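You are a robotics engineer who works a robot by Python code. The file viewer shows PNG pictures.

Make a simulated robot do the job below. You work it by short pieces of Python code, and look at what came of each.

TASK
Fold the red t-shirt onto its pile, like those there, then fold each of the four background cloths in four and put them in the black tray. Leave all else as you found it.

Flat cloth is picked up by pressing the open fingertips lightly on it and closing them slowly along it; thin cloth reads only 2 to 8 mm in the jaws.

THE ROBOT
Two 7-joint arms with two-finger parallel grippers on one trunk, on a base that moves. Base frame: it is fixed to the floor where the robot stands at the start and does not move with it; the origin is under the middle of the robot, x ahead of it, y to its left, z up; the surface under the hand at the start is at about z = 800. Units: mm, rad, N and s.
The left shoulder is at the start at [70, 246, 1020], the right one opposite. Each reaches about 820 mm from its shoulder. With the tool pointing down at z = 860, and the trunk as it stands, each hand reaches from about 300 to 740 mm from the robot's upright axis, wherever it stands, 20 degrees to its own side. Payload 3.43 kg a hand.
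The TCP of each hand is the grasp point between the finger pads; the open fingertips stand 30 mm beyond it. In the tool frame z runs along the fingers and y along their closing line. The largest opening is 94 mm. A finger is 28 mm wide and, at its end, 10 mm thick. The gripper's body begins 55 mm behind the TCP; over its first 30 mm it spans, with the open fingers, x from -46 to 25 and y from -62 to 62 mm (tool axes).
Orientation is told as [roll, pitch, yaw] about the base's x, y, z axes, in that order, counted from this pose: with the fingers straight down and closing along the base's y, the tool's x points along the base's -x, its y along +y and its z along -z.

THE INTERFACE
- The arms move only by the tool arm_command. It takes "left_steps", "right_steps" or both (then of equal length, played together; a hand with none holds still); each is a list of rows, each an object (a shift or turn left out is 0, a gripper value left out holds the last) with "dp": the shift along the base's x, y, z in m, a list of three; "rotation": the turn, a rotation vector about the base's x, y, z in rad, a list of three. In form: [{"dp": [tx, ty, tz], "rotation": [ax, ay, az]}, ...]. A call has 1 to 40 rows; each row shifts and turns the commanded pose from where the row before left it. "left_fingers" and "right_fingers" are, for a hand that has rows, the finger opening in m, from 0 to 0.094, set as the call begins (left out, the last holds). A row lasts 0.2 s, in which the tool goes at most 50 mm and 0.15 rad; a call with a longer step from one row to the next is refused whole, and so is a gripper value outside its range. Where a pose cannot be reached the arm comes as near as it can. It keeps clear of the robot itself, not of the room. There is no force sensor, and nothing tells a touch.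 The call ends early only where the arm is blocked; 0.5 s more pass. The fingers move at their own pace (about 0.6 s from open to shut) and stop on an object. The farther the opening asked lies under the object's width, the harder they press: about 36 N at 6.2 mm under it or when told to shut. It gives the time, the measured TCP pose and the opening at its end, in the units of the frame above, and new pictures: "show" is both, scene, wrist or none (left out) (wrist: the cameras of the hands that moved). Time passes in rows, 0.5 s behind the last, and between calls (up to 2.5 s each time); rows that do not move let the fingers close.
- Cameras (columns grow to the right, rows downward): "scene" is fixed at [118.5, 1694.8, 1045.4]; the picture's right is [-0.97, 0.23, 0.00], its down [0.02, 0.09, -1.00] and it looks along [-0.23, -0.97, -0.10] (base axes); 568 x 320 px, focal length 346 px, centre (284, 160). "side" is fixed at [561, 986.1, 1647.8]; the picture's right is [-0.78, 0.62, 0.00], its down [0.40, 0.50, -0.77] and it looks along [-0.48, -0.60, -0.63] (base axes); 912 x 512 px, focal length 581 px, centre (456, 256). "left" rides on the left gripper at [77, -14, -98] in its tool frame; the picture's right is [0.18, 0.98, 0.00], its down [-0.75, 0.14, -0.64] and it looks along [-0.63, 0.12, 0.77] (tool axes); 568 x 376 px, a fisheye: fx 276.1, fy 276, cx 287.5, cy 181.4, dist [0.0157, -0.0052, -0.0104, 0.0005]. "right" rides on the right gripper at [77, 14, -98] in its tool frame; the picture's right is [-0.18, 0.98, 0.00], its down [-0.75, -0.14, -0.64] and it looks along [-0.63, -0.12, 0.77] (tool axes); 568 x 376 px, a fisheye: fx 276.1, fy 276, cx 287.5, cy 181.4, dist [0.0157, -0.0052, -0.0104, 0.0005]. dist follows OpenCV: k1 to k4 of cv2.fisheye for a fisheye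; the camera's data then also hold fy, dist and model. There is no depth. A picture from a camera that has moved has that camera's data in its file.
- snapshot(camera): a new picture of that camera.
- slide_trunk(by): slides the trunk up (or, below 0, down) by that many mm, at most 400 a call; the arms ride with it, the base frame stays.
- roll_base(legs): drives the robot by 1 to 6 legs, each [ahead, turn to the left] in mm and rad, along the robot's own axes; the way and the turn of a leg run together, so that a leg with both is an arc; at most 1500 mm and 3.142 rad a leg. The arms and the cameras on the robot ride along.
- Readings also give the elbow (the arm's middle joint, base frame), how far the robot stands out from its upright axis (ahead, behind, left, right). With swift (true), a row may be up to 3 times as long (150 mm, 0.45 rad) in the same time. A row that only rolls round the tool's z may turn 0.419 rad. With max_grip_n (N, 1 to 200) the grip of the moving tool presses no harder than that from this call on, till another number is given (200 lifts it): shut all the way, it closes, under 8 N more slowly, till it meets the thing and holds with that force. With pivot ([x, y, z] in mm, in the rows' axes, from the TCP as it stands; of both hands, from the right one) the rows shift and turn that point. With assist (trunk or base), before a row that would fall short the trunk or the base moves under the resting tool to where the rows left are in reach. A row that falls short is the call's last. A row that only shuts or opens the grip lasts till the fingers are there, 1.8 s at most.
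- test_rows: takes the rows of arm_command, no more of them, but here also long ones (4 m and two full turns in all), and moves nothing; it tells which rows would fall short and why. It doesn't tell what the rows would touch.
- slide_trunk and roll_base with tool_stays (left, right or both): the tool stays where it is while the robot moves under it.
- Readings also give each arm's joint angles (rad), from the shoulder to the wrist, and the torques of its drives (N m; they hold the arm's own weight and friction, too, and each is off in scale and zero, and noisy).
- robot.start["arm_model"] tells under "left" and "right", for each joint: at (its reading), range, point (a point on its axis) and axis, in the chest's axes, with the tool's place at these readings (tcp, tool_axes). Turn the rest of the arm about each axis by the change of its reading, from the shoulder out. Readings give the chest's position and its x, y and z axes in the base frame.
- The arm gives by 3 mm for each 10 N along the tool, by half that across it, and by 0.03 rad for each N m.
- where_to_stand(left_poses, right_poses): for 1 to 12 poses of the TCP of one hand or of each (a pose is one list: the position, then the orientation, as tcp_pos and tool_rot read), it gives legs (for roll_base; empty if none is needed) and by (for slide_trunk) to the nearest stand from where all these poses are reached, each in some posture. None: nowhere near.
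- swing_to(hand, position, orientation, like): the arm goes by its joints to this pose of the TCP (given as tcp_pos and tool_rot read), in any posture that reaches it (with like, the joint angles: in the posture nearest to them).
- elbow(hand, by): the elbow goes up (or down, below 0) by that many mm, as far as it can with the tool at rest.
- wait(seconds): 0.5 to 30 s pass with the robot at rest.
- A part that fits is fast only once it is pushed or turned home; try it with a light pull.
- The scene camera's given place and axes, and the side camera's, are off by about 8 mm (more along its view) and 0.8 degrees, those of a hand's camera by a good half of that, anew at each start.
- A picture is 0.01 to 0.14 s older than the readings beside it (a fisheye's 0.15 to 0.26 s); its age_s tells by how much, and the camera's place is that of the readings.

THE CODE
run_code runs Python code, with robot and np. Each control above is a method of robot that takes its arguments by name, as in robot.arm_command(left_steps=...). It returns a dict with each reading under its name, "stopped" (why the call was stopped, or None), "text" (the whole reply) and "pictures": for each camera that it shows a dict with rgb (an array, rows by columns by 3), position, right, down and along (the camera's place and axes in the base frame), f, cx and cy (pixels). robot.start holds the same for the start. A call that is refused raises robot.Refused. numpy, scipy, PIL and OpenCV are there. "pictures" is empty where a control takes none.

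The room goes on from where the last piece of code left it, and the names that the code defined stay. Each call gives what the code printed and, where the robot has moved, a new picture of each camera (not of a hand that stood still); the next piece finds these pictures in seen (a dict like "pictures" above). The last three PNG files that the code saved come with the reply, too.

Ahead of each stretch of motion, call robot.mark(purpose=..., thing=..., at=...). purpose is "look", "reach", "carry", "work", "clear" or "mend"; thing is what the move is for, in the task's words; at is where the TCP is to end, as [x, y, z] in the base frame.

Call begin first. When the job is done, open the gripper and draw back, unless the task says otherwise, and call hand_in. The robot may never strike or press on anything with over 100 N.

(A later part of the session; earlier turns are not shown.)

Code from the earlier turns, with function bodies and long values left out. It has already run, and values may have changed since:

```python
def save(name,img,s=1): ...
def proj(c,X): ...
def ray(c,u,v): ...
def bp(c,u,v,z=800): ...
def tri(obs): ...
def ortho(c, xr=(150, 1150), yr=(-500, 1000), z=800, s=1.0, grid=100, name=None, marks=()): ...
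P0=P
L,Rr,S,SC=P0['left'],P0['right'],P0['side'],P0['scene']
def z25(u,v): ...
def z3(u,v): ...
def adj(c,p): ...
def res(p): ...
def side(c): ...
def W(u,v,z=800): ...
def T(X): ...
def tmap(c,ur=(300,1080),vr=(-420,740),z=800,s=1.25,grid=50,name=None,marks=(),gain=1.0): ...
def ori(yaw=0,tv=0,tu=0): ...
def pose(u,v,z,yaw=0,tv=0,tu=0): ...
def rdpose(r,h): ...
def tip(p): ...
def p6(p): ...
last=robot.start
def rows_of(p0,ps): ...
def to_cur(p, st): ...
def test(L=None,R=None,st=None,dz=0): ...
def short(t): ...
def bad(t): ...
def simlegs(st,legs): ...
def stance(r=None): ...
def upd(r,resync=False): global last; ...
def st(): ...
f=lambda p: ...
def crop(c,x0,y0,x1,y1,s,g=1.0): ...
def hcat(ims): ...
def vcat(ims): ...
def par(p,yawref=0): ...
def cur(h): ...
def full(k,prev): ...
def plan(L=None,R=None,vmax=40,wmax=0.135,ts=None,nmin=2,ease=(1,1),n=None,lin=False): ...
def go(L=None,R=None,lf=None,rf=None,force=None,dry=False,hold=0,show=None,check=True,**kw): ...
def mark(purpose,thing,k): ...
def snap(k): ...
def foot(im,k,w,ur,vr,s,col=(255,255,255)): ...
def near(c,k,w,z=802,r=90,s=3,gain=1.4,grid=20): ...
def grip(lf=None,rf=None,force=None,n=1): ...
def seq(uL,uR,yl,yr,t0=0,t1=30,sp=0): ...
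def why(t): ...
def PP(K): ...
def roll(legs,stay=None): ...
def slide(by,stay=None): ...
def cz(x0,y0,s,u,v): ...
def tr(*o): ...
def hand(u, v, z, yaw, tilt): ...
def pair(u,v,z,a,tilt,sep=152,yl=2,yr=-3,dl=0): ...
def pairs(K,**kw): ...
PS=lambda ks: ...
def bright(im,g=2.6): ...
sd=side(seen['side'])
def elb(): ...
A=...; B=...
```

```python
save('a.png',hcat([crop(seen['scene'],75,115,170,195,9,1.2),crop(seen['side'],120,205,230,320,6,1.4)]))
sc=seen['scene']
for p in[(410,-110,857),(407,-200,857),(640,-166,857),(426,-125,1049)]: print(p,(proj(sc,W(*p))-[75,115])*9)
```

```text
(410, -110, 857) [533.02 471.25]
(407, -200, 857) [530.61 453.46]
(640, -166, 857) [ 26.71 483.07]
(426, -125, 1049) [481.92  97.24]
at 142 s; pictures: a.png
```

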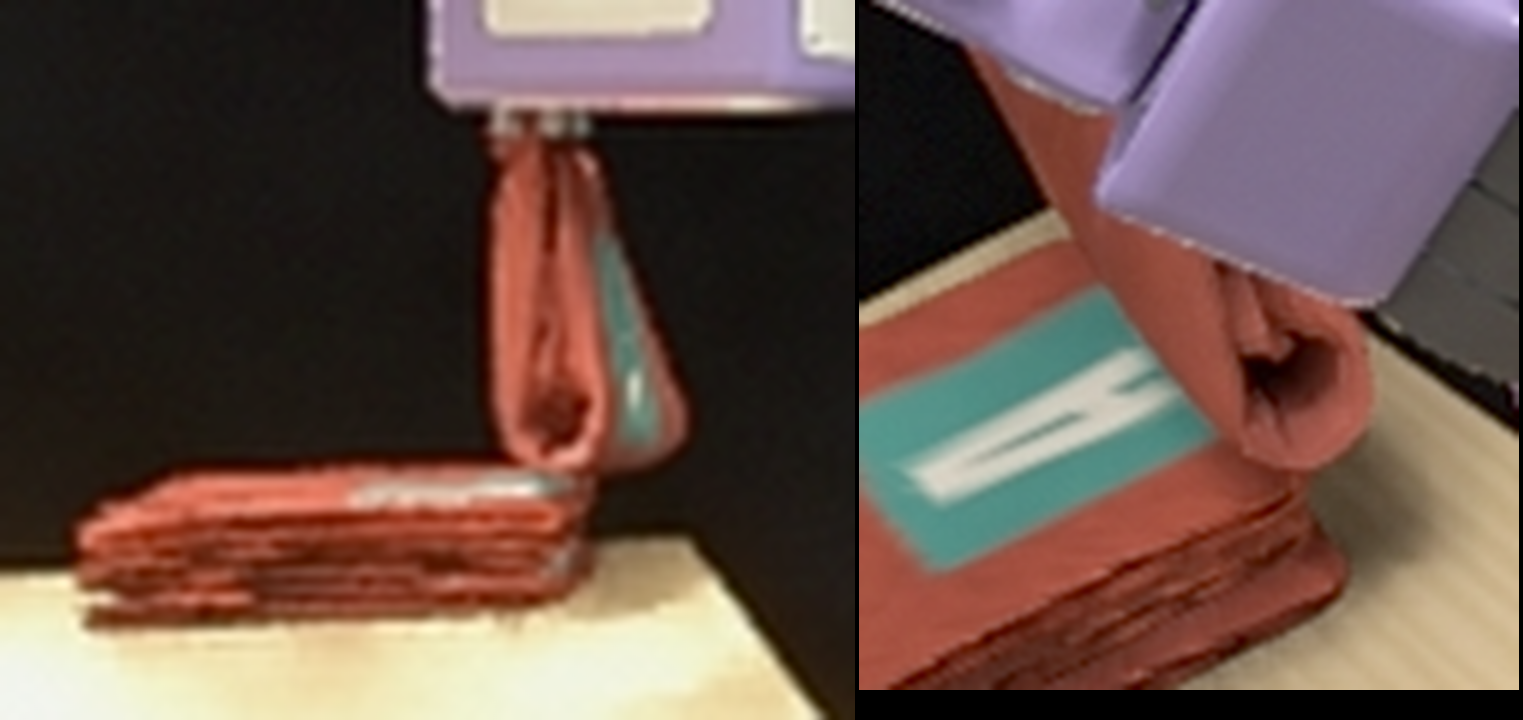

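```python
upd(robot.elbow(hand='right',by=90)); elb()
A,B=pairs([(455,-205,1032,84,10),(503,-210,995,84,18)]); go(A,B,vmax=18,ease=(1,0)); elb()
if T(last['right_elbow'])[1]>-335:
    A,B=pairs([(548,-215,945,84,26),(574,-218,897,84,33)]); go(A,B,vmax=18); elb()
st()
s_=snap('side'); sc=snap('scene')
save('a.png',hcat([crop(sc,65,115,170,195,8,1.2),crop(s_,20,205,230,375,4,1.3)]))
```

```text
elbows [ 638.  106. 1402.] [ 156. -261. 1469.]
elbows [ 713.  138. 1334.] [ 305. -276. 1416.]
elbows [ 738.  143. 1234.] [ 416. -255. 1264.]
left tip [ 581.6 -142.6  897.5] cmd [ 581.9 -142.4  897. ] rot err 0.008 grip 9.4 q [ 1.66  0.3   1.03  1.48  2.02  1.27 -0.52]
right tip [ 564.1 -293.8  895.7] cmd [ 566.1 -293.6  897. ] rot err 0.004 grip 6.9 q [ 1.8  -0.1   0.42  0.99  0.05 -1.78 -1.03]
stance [271.26 132.94  -0.69] chest z 1228.7 stopped None t 148.9
at 149 s; pictures: scene, right, left, side, a.png
```

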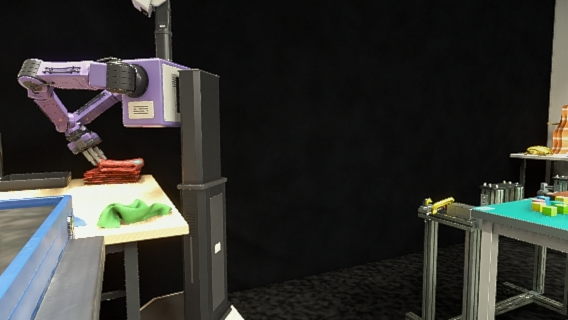

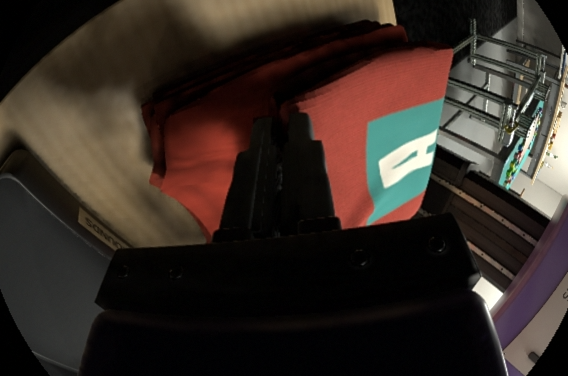

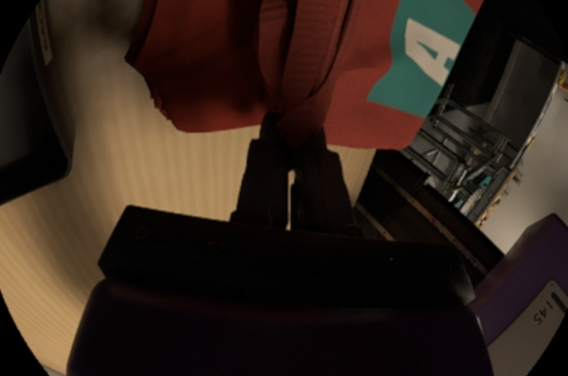

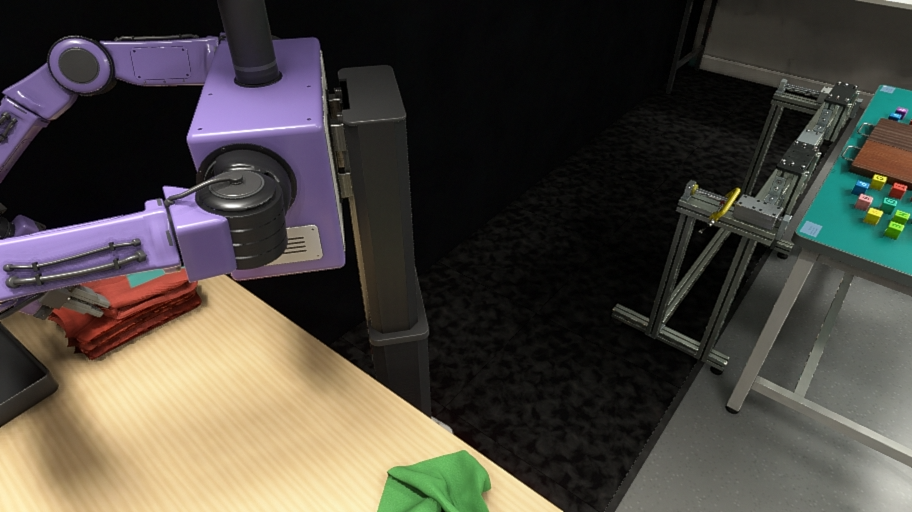

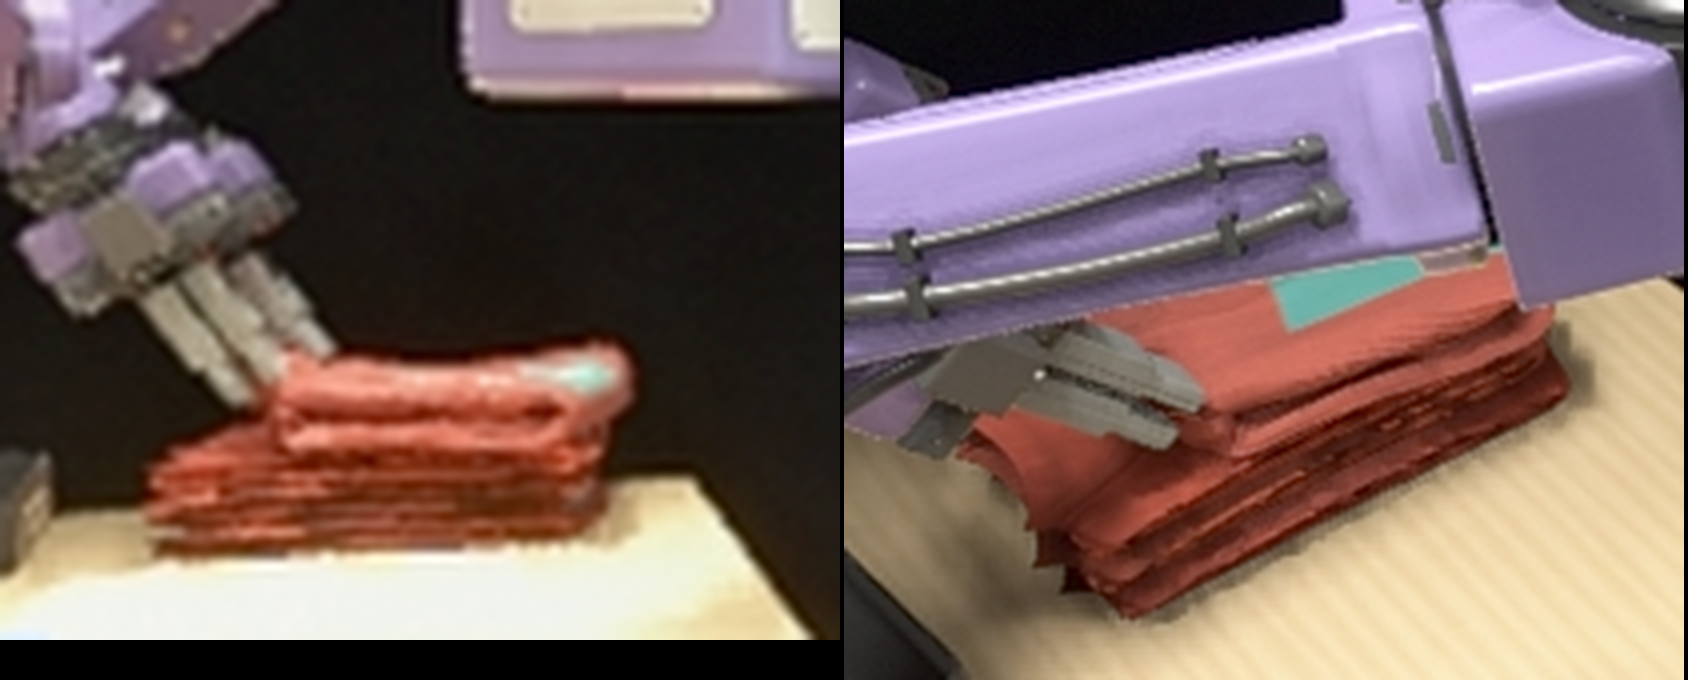

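```python
A,B=pairs([(590,-220,882,84,34)],dl=4); go(A,B,vmax=9); elb()
mark('clear','red t-shirt',(625,-142,900,86))
grip(26,24); st()
l,r_,s_,sc=snap('left'),snap('right'),snap('side'),snap('scene')
save('a.png',hcat([crop(sc,65,115,170,195,8,1.2),crop(s_,20,205,230,375,4,1.3)]))
save('b.png',hcat([crop(l,100,0,480,210,2.2,2.2),crop(r_,100,0,480,250,2.2,2.2)]))
```

```text
elbows [ 738.  142. 1221.] [ 421. -244. 1236.]
left tip [ 593.3 -144.1  884.1] cmd [ 594. -144.  882.] rot err 0.009 grip 26.5 q [ 1.62  0.3   1.03  1.4   2.03  1.29 -0.59]
right tip [ 581.  -295.1  881.5] cmd [ 582.1 -295.6  882. ] rot err 0.010 grip 23.9 q [ 1.68 -0.15  0.41  0.78  0.11 -1.9  -1.01]
stance [271.26 132.94  -0.69] chest z 1228.7 stopped None t 155.2
at 155 s; pictures: scene, right, left, side, a.png, b.png
```

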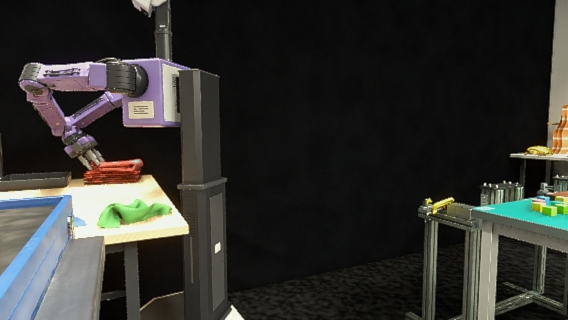

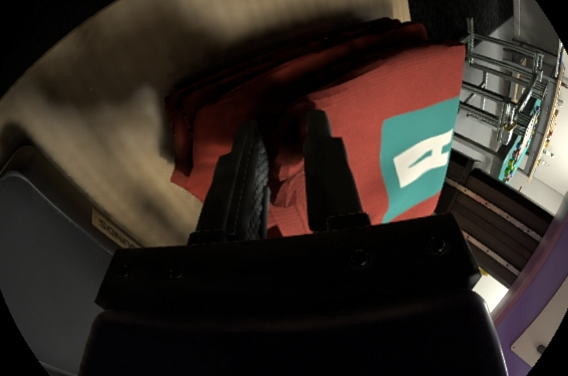

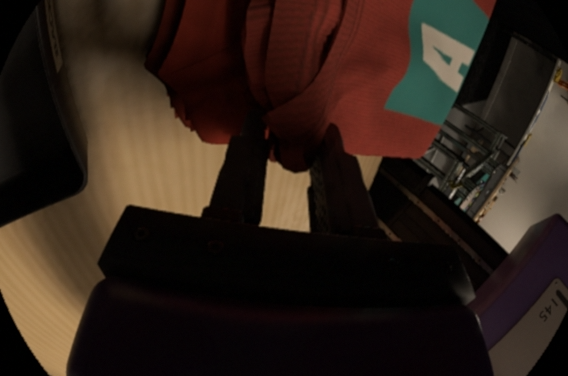

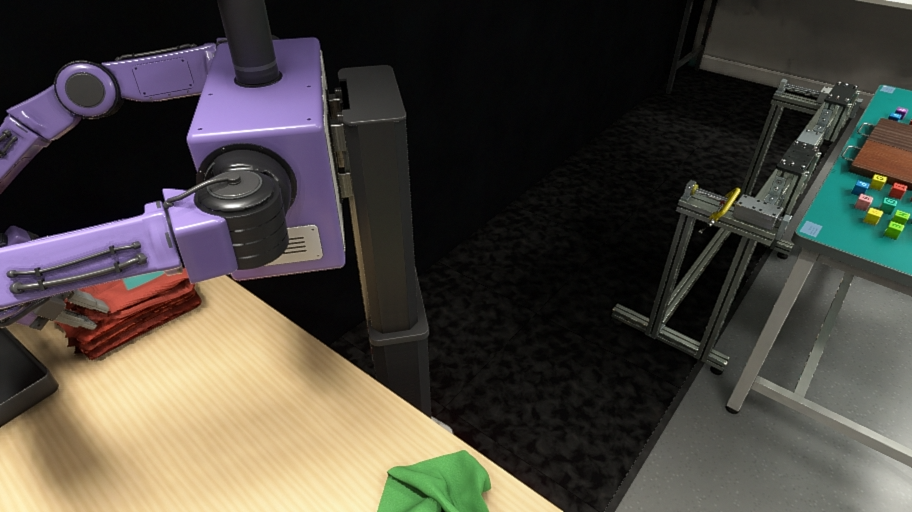

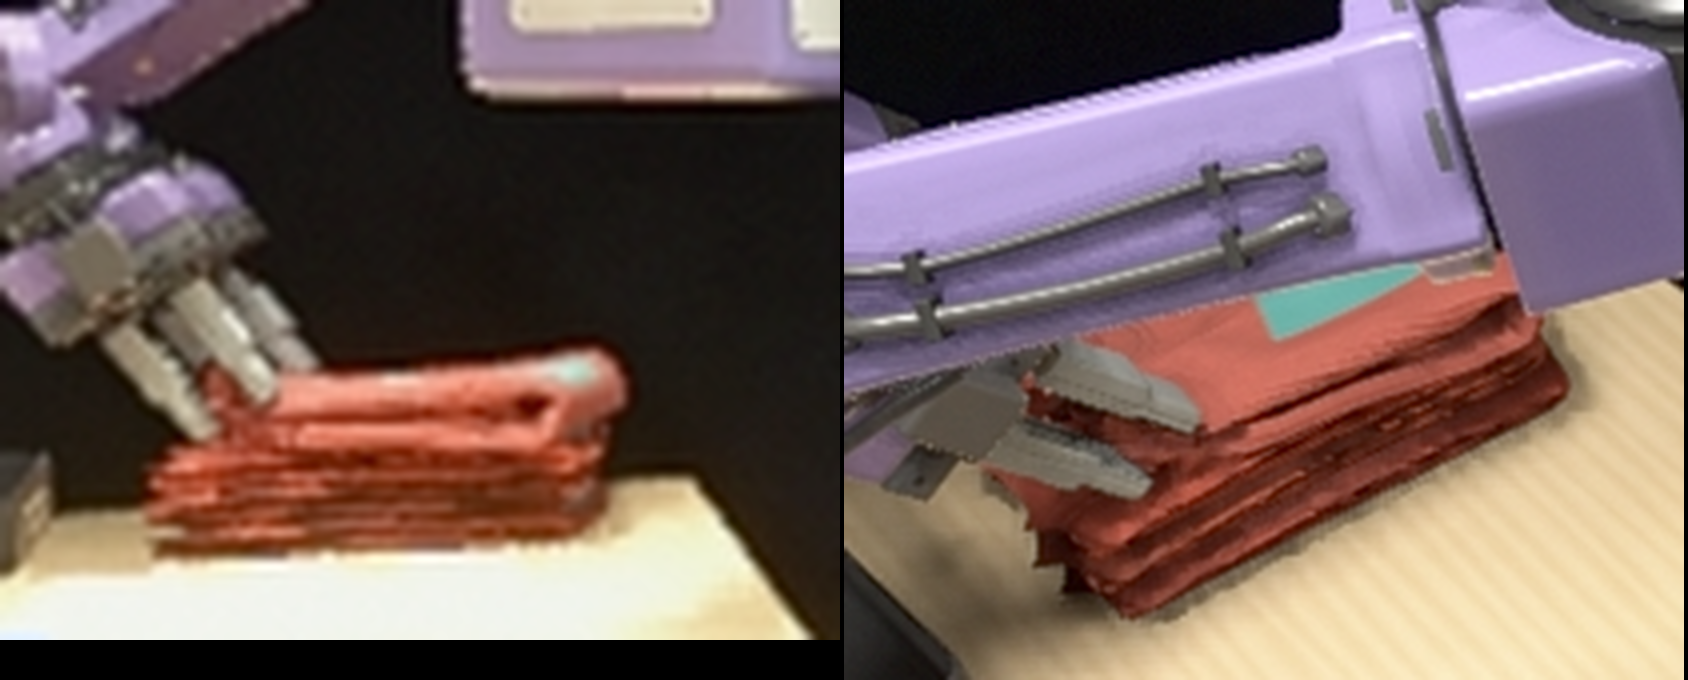

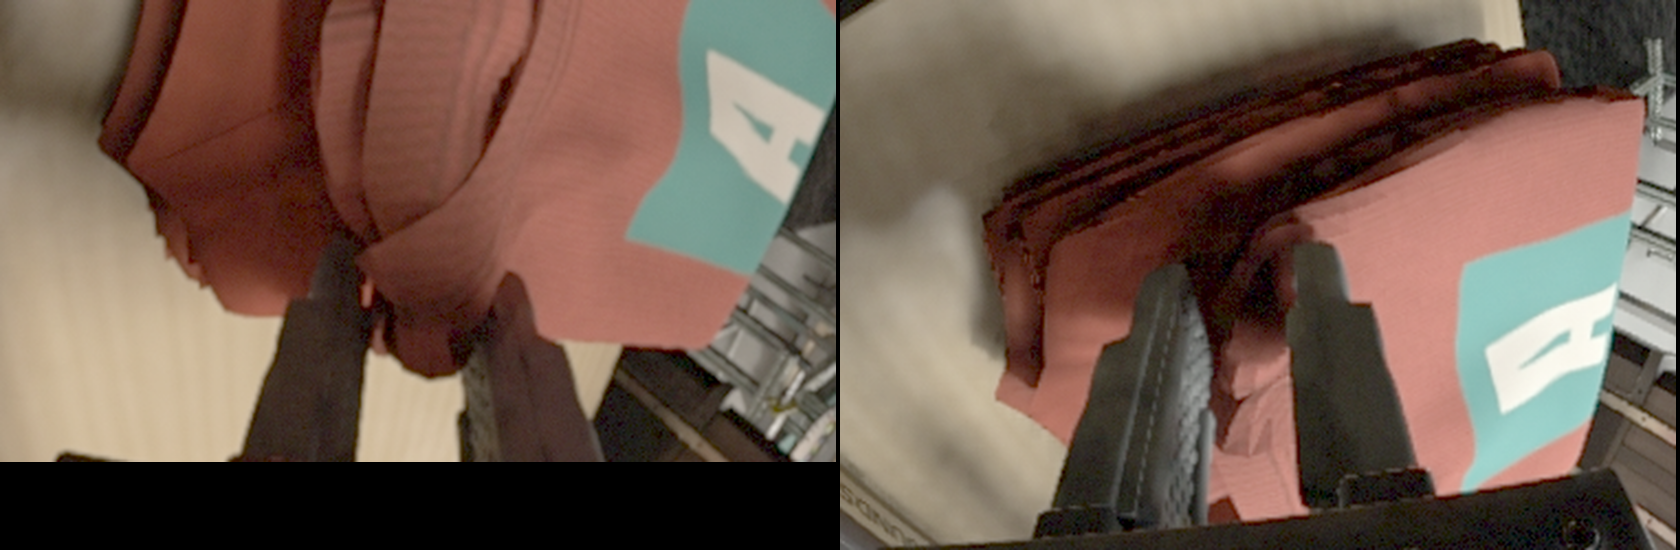

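```python
A,B=pairs([(612,-222,887,84,24),(640,-225,891,84,14),(652,-224,930,84,6),(630,-200,985,78,0)],dl=4,sep=156); go(A,B,lf=36,rf=34,vmax=20); elb()
l,r_,s_,sc=snap('left'),snap('right'),snap('side'),snap('scene')
save('a.png',hcat([crop(sc,65,125,170,195,8,1.2),crop(s_,20,205,230,375,4,1.3)]))
save('b.png',hcat([tmap(l,ur=(370,700),vr=(-370,-60),s=2.4,z=880,gain=1.8),tmap(r_,ur=(370,700),vr=(-370,-60),s=2.4,z=880,gain=1.6)]))
```

```text
elbows [ 709.  165. 1364.] [ 342. -247. 1402.]
at 158 s; pictures: scene, right, left, side, a.png, b.png
```

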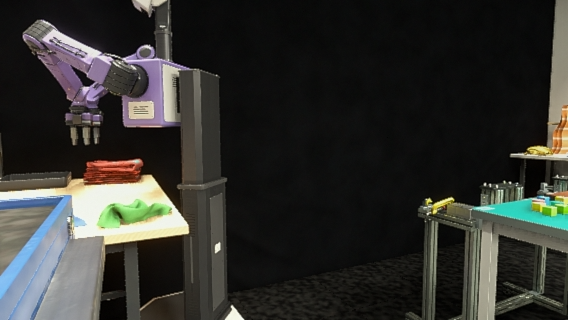

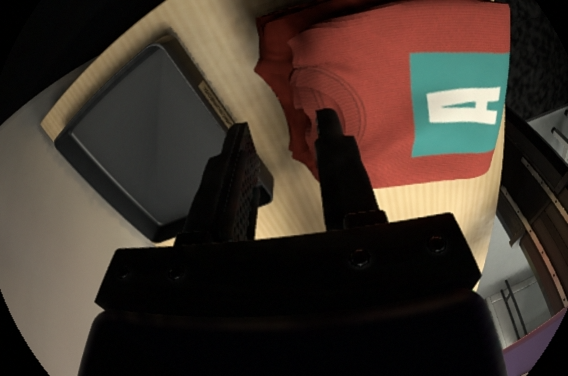

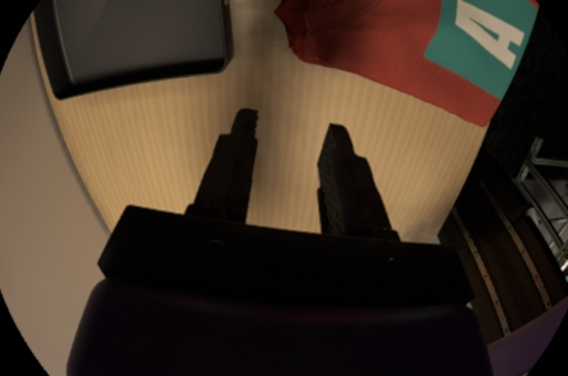

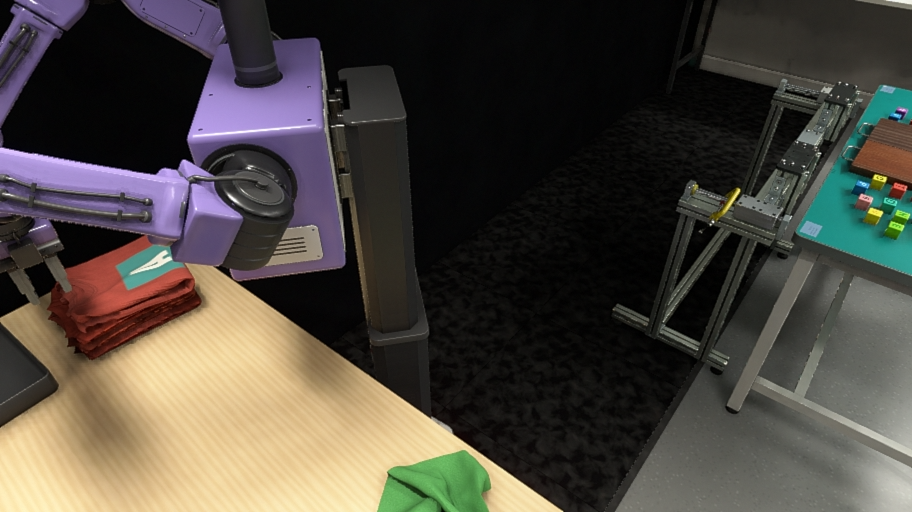

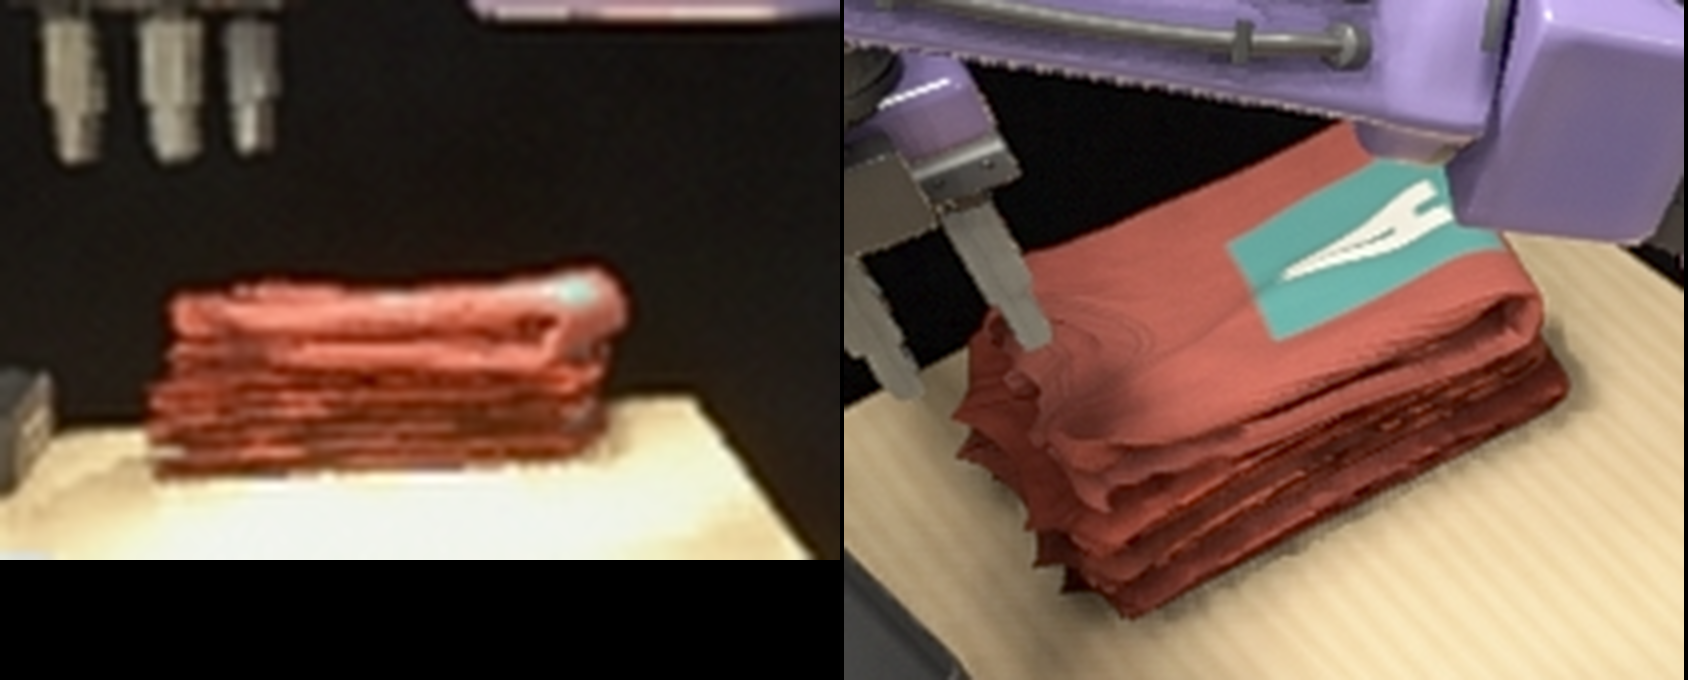

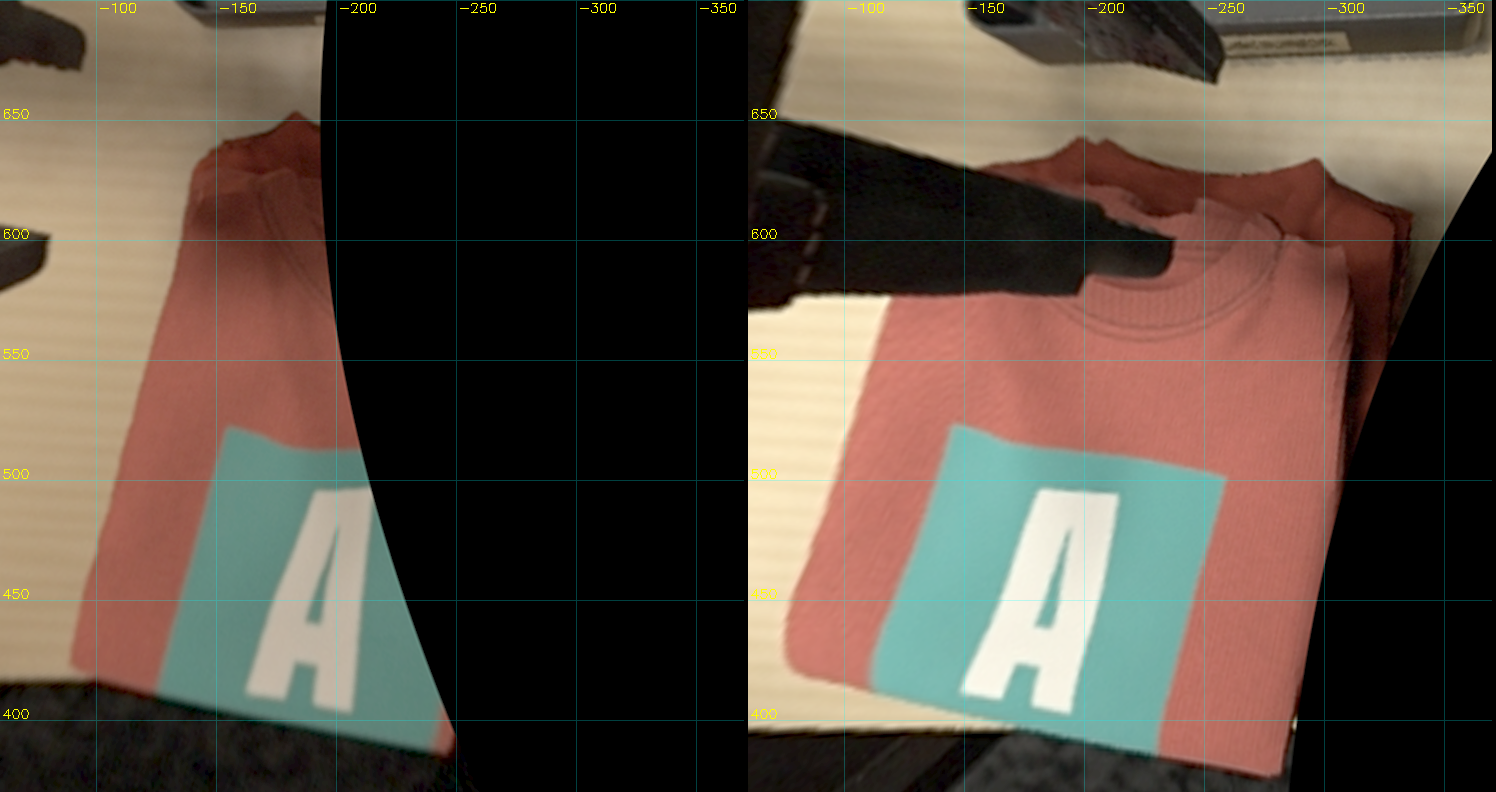

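```python
mark('reach','green cloth (a corner)',(515,505,802,90))
roll([[0,0.80]]); st(); print(cur('left'),cur('right'))
l,r_,s_=snap('left'),snap('right'),snap('side')
save('a.png',hcat([tmap(L,ur=(330,600),vr=(420,720),s=2.5,z=802,gain=1.5),tmap(l,ur=(330,600),vr=(420,720),s=2.5,z=802,gain=1.5)]))
```

```text
left tip [711.  226.4 985.9] cmd [711.  226.4 985.9] rot err 0.000 grip 36.6 q [ 2.14  0.29  0.9   1.82  1.73  1.22 -0.19]
right tip [802.9  98.1 985.1] cmd [802.9  98.1 985.1] rot err 0.000 grip 34.0 q [ 2.32  0.04  0.46  1.6  -0.22 -0.98 -1.11]
stance [271.5  131.25   0.12] chest z 1227.2 stopped None t 160.8
[711.   226.4  985.9  126.39   0.1    0.14] [802.86  98.15 985.1  121.81   0.02   0.26]
at 161 s; pictures: scene, right, left, side, a.png
```

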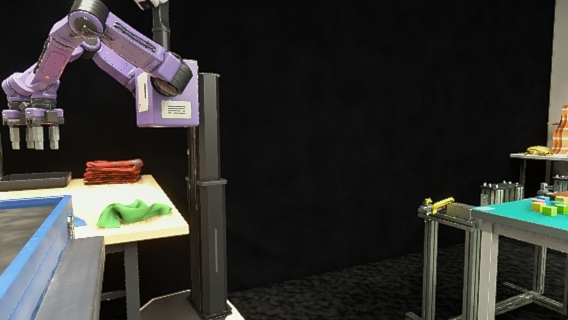

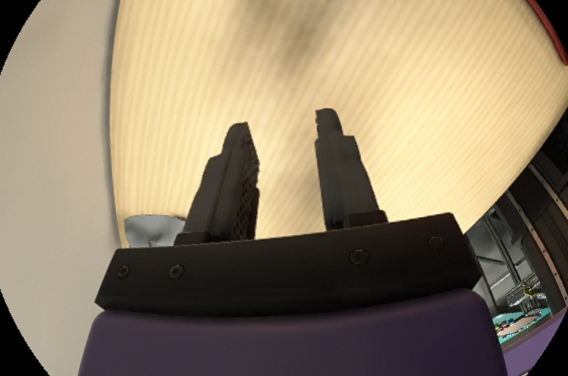

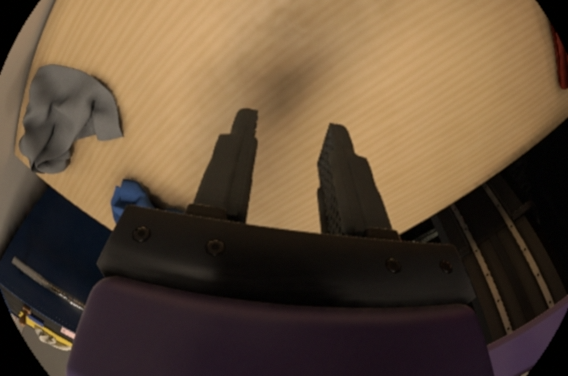

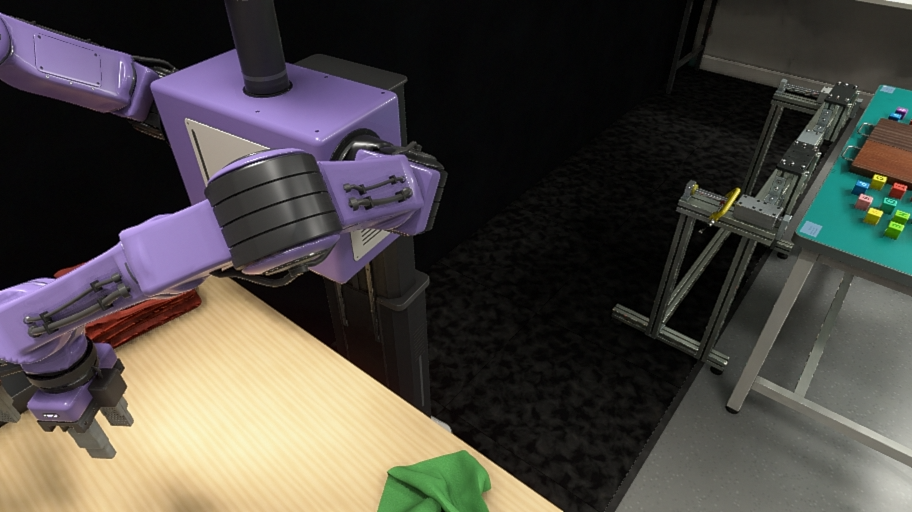

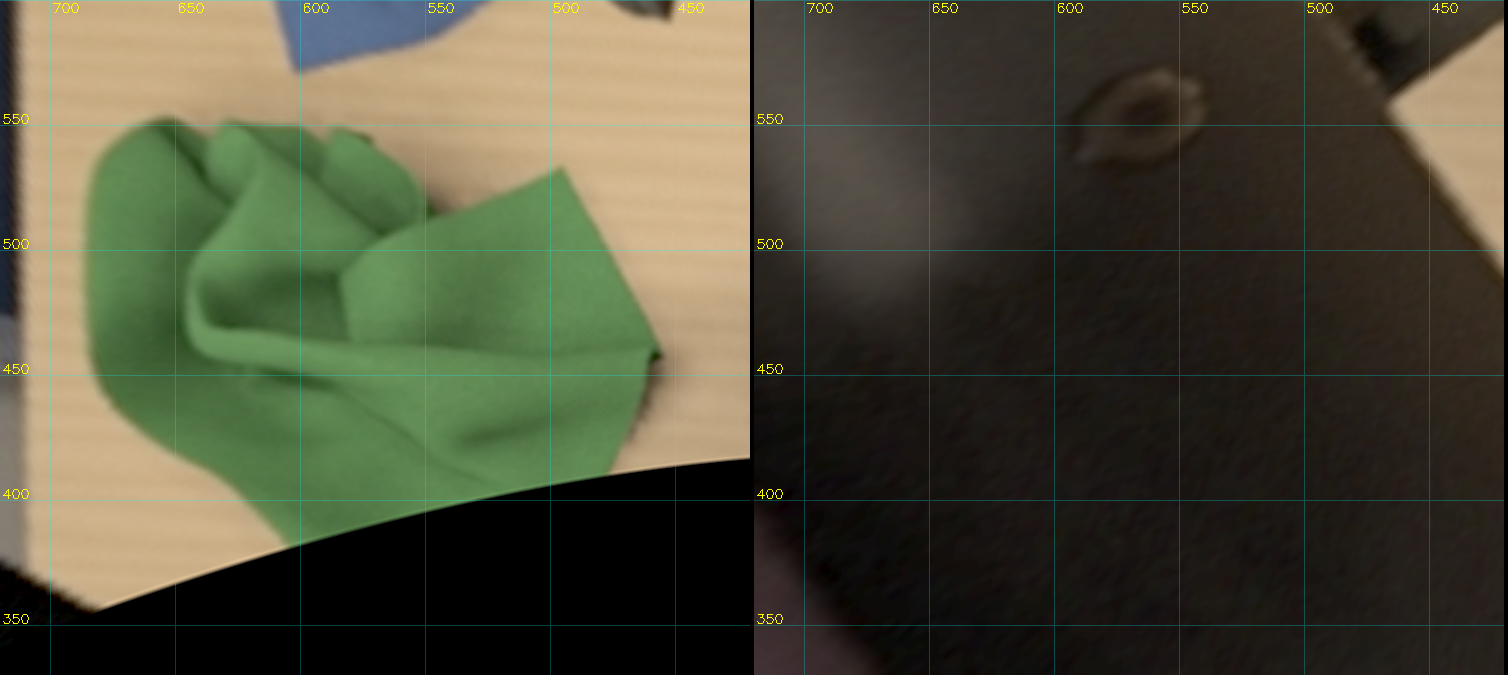

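```python
go([(600,400,930,95,0,0),(520,495,865,73,0,0),(509,504,835,69,0,0)],None,lf=28,vmax=45); st()
l=snap('left')
save('a.png',hcat([near(l,(509,504,802,69),28,z=802,r=70,s=4,gain=1.6)]))
```

```text
left tip [508.8 502.8 836. ] cmd [509. 504. 835.] rot err 0.006 grip 28.3 q [ 2.58  1.06 -0.27  2.39  0.98  0.77 -1.17]
right tip [801.   98.6 986.6] cmd [802.9  98.1 985.1] rot err 0.002 grip 34.0 q [ 2.33  0.04  0.46  1.6  -0.21 -0.99 -1.11]
stance [271.5  131.25   0.12] chest z 1228.2 stopped None t 163.5
at 163 s; pictures: scene, left, side, a.png
```

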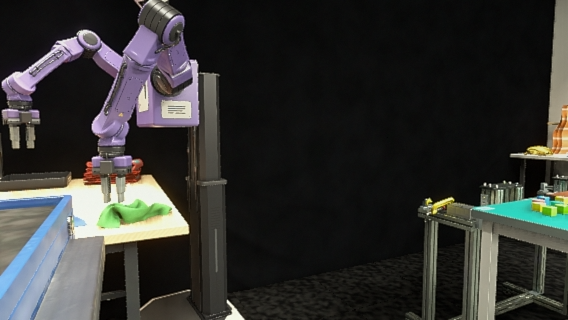

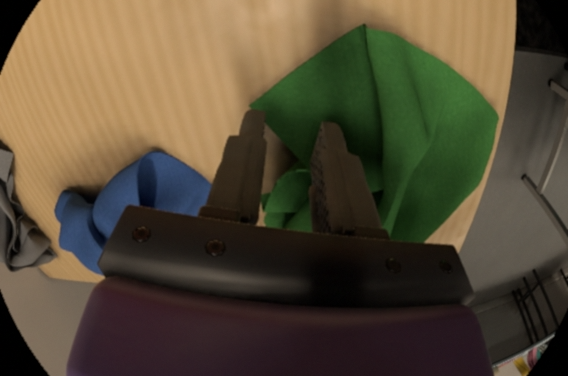

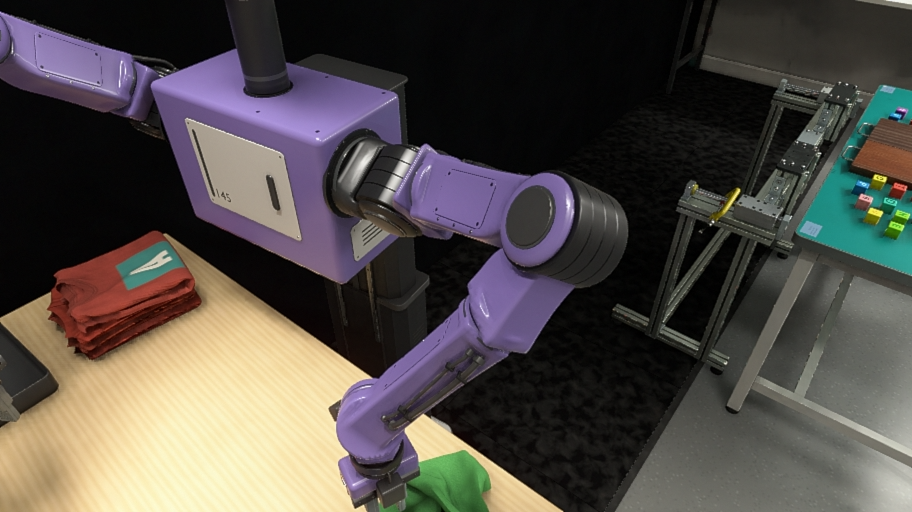

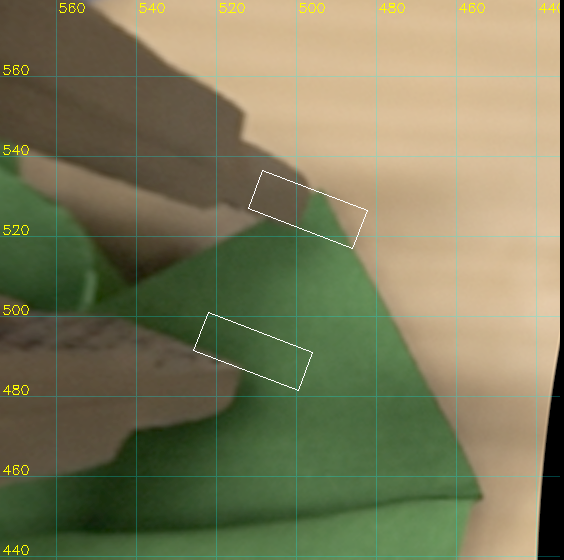

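```python
go([(507,506,798.5,69)],None,vmax=14); st()
grip(0,None,30); st()
l=snap('left'); save('a.png',crop(l,200,40,400,200,3,1.8))
```

```text
left tip [506.5 505.8 801.1] cmd [507.  506.  798.5] rot err 0.006 grip 28.3 q [ 2.37  1.14 -0.14  2.31  0.85  0.79 -1.13]
right tip [800.6  98.3 986.8] cmd [802.9  98.1 985.1] rot err 0.001 grip 34.0 q [ 2.33  0.04  0.46  1.6  -0.21 -0.99 -1.11]
stance [271.5  131.25   0.12] chest z 1227.3 stopped None t 164.7
left tip [507.4 505.9 802.3] cmd [507.  506.  798.5] rot err 0.004 grip 0.1 q [ 2.37  1.14 -0.14  2.31  0.86  0.79 -1.13]
right tip [800.8  98.4 986.7] cmd [802.9  98.1 985.1] rot err 0.001 grip 34.0 q [ 2.33  0.04  0.46  1.6  -0.21 -0.99 -1.11]
stance [271.5  131.25   0.12] chest z 1227.3 stopped None t 169.8
at 170 s; pictures: scene, left, side, a.png
```

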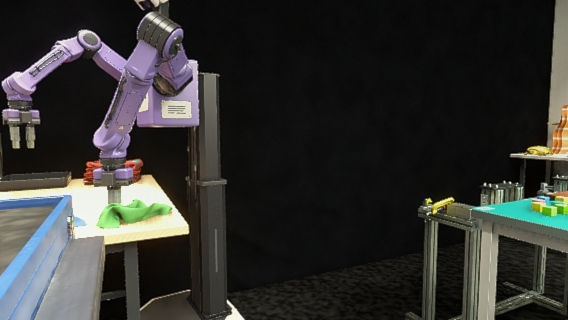

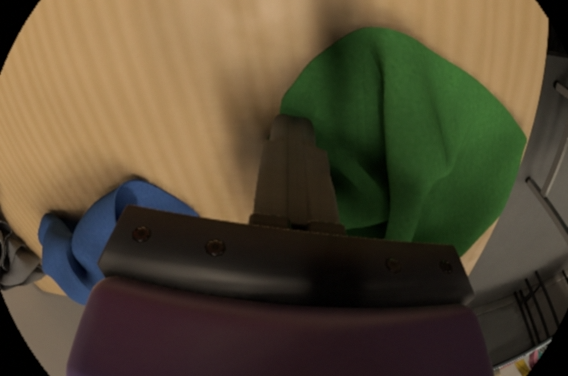

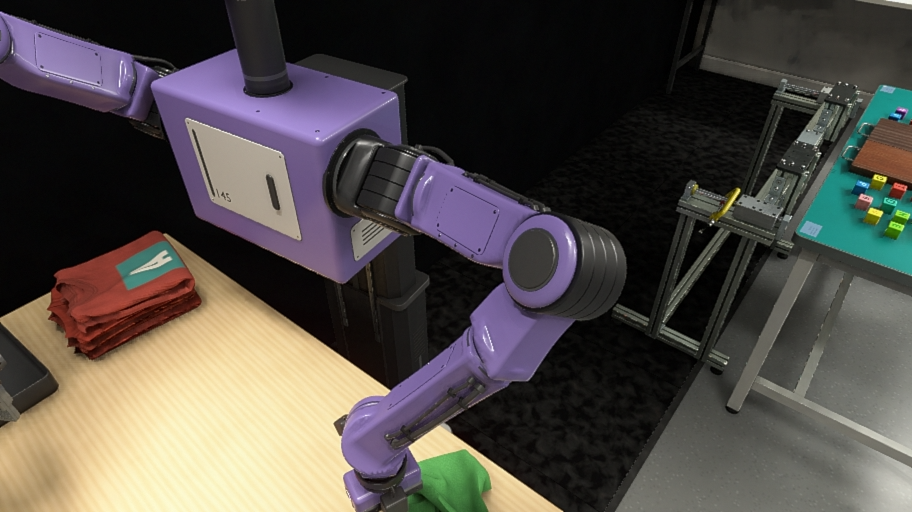

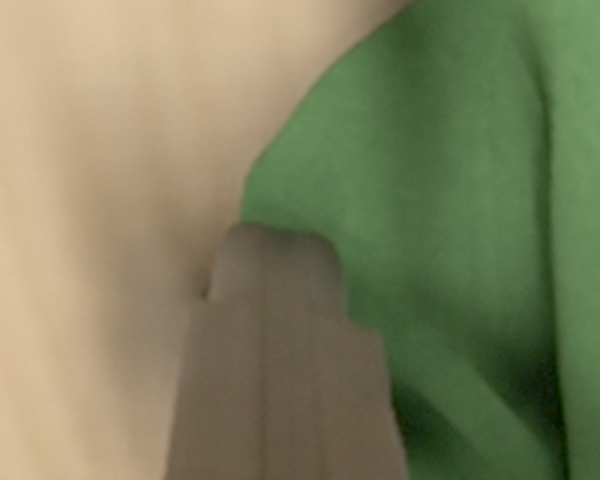

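```python
mark('mend','green cloth (pinch the corner again)',(490,512,800,69))
go([(504,507,822,69)],None,vmax=14)
go([(494,511,830,69)],None,lf=48,vmax=14); st()
l=snap('left')
save('a.png',hcat([near(l,(494,511,802,69),48,z=802,r=70,s=4,gain=1.6),crop(l,200,0,440,240,2.3,1.8)]))
```

```text
left tip [493.5 511.5 832.4] cmd [494. 511. 830.] rot err 0.007 grip 48.3 q [ 2.63  1.05 -0.37  2.4   0.94  0.73 -1.15]
right tip [800.8  98.5 986.6] cmd [802.9  98.1 985.1] rot err 0.001 grip 34.0 q [ 2.33  0.04  0.46  1.6  -0.21 -0.99 -1.11]
stance [271.5  131.25   0.12] chest z 1227.0 stopped None t 171.6
at 172 s; pictures: scene, left, side, a.png
```

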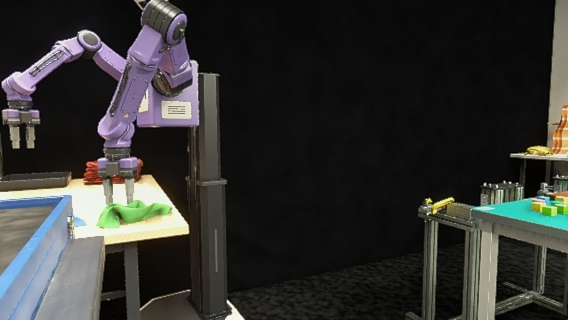

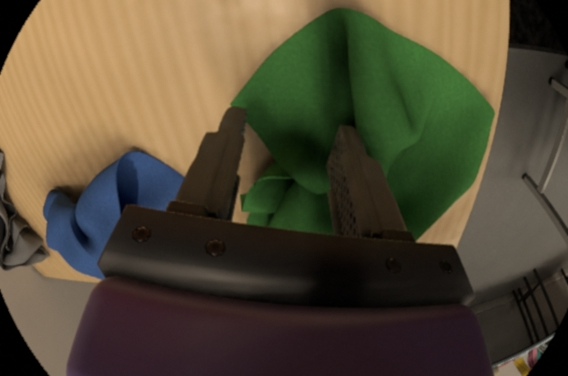

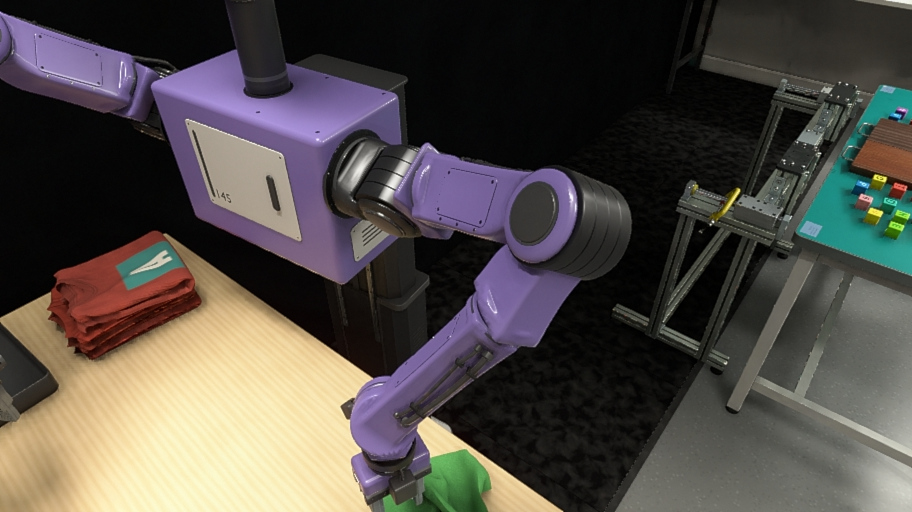

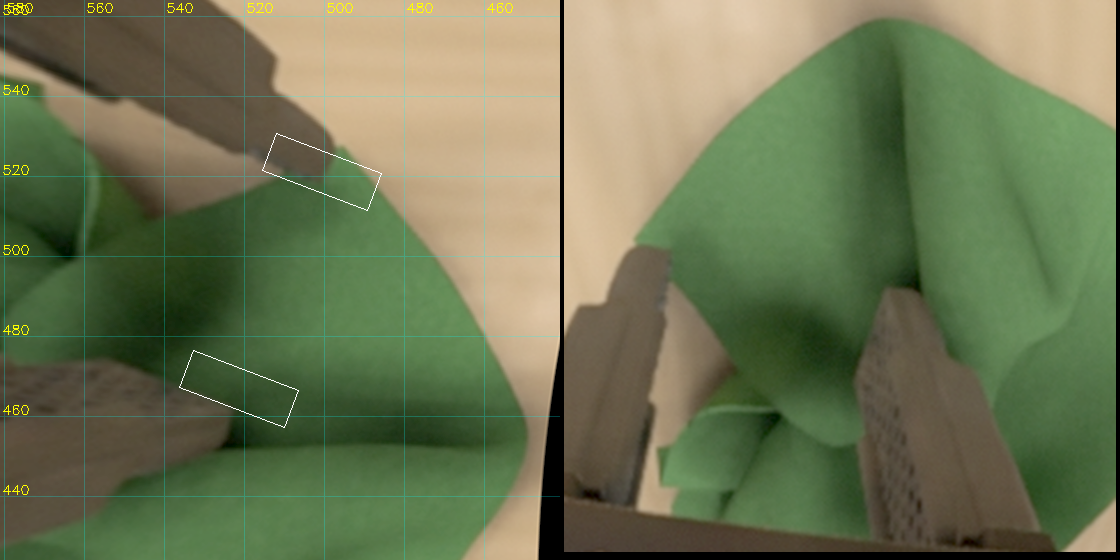

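```python
go([(488,510,797.5,69)],None,vmax=14); st()
t0=last['clock']; grip(0,None,7); print(last['left_grip_width'],last['clock']-t0)
l=snap('left'); save('a.png',crop(l,200,40,400,200,3,1.8))
```

```text
left tip [486.8 510.5 802.9] cmd [488.  510.  797.5] rot err 0.007 grip 48.4 q [ 2.48  1.15 -0.28  2.35  0.8   0.78 -1.11]
right tip [800.7  98.3 986.7] cmd [802.9  98.1 985.1] rot err 0.001 grip 34.0 q [ 2.33  0.04  0.46  1.6  -0.21 -0.99 -1.11]
stance [271.5  131.25   0.12] chest z 1226.8 stopped None t 172.7
0.0 3.6000000000000227
at 176 s; pictures: scene, left, side, a.png
```

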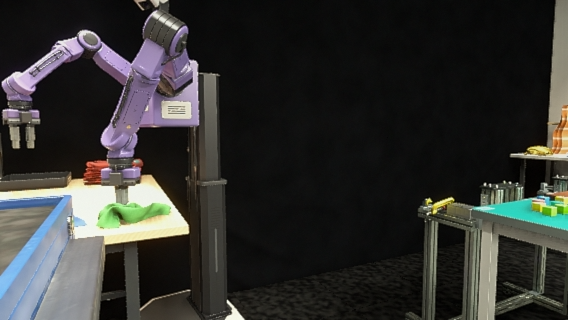

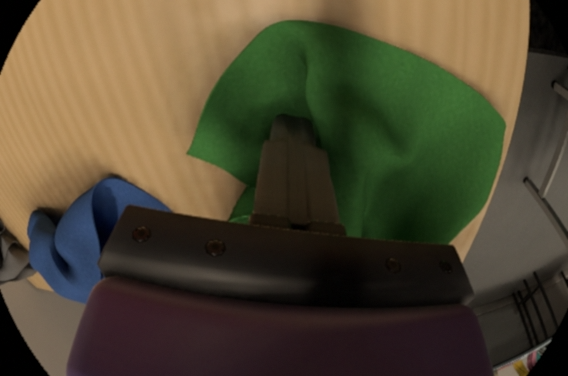

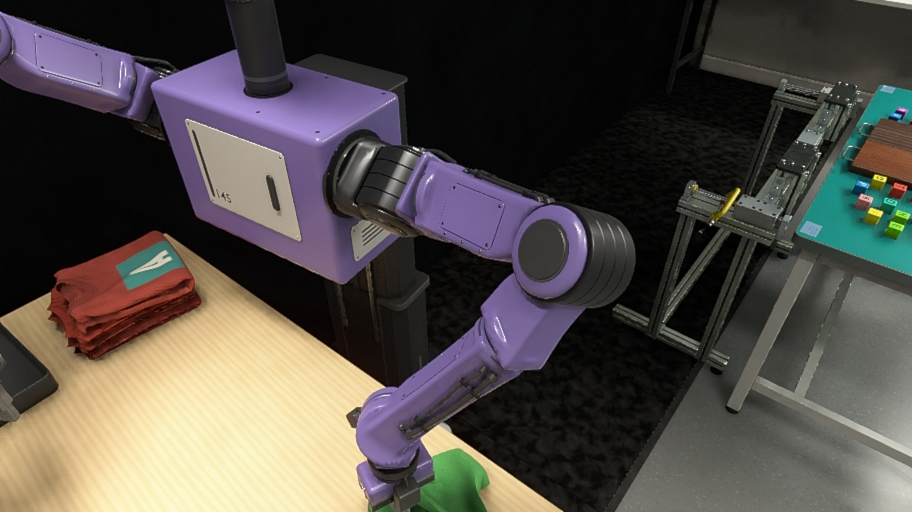

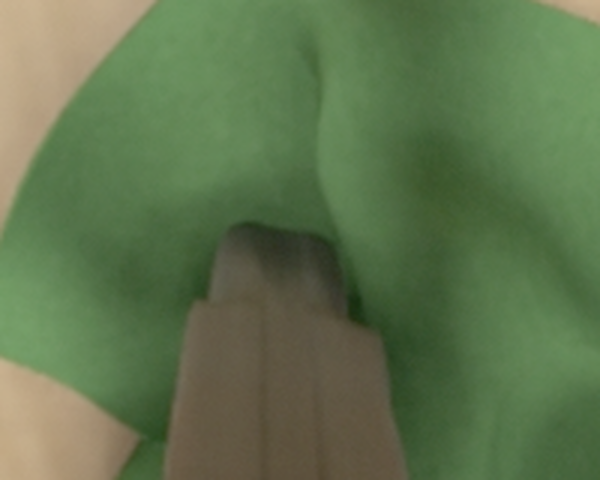

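```python
lA=seen['left']
print([T(bp(lA,188,153,z)).round(0) for z in(802,810,820,830)])
save('a.png',hcat([crop(lA,150,0,420,240,3,1.8),crop(seen['scene'],85,180,185,240,8,1)]))
```

```text
[array([546., 506., 802.]), array([542., 501., 810.]), array([536., 495., 820.]), array([530., 490., 830.])]
at 176 s; pictures: a.png
```

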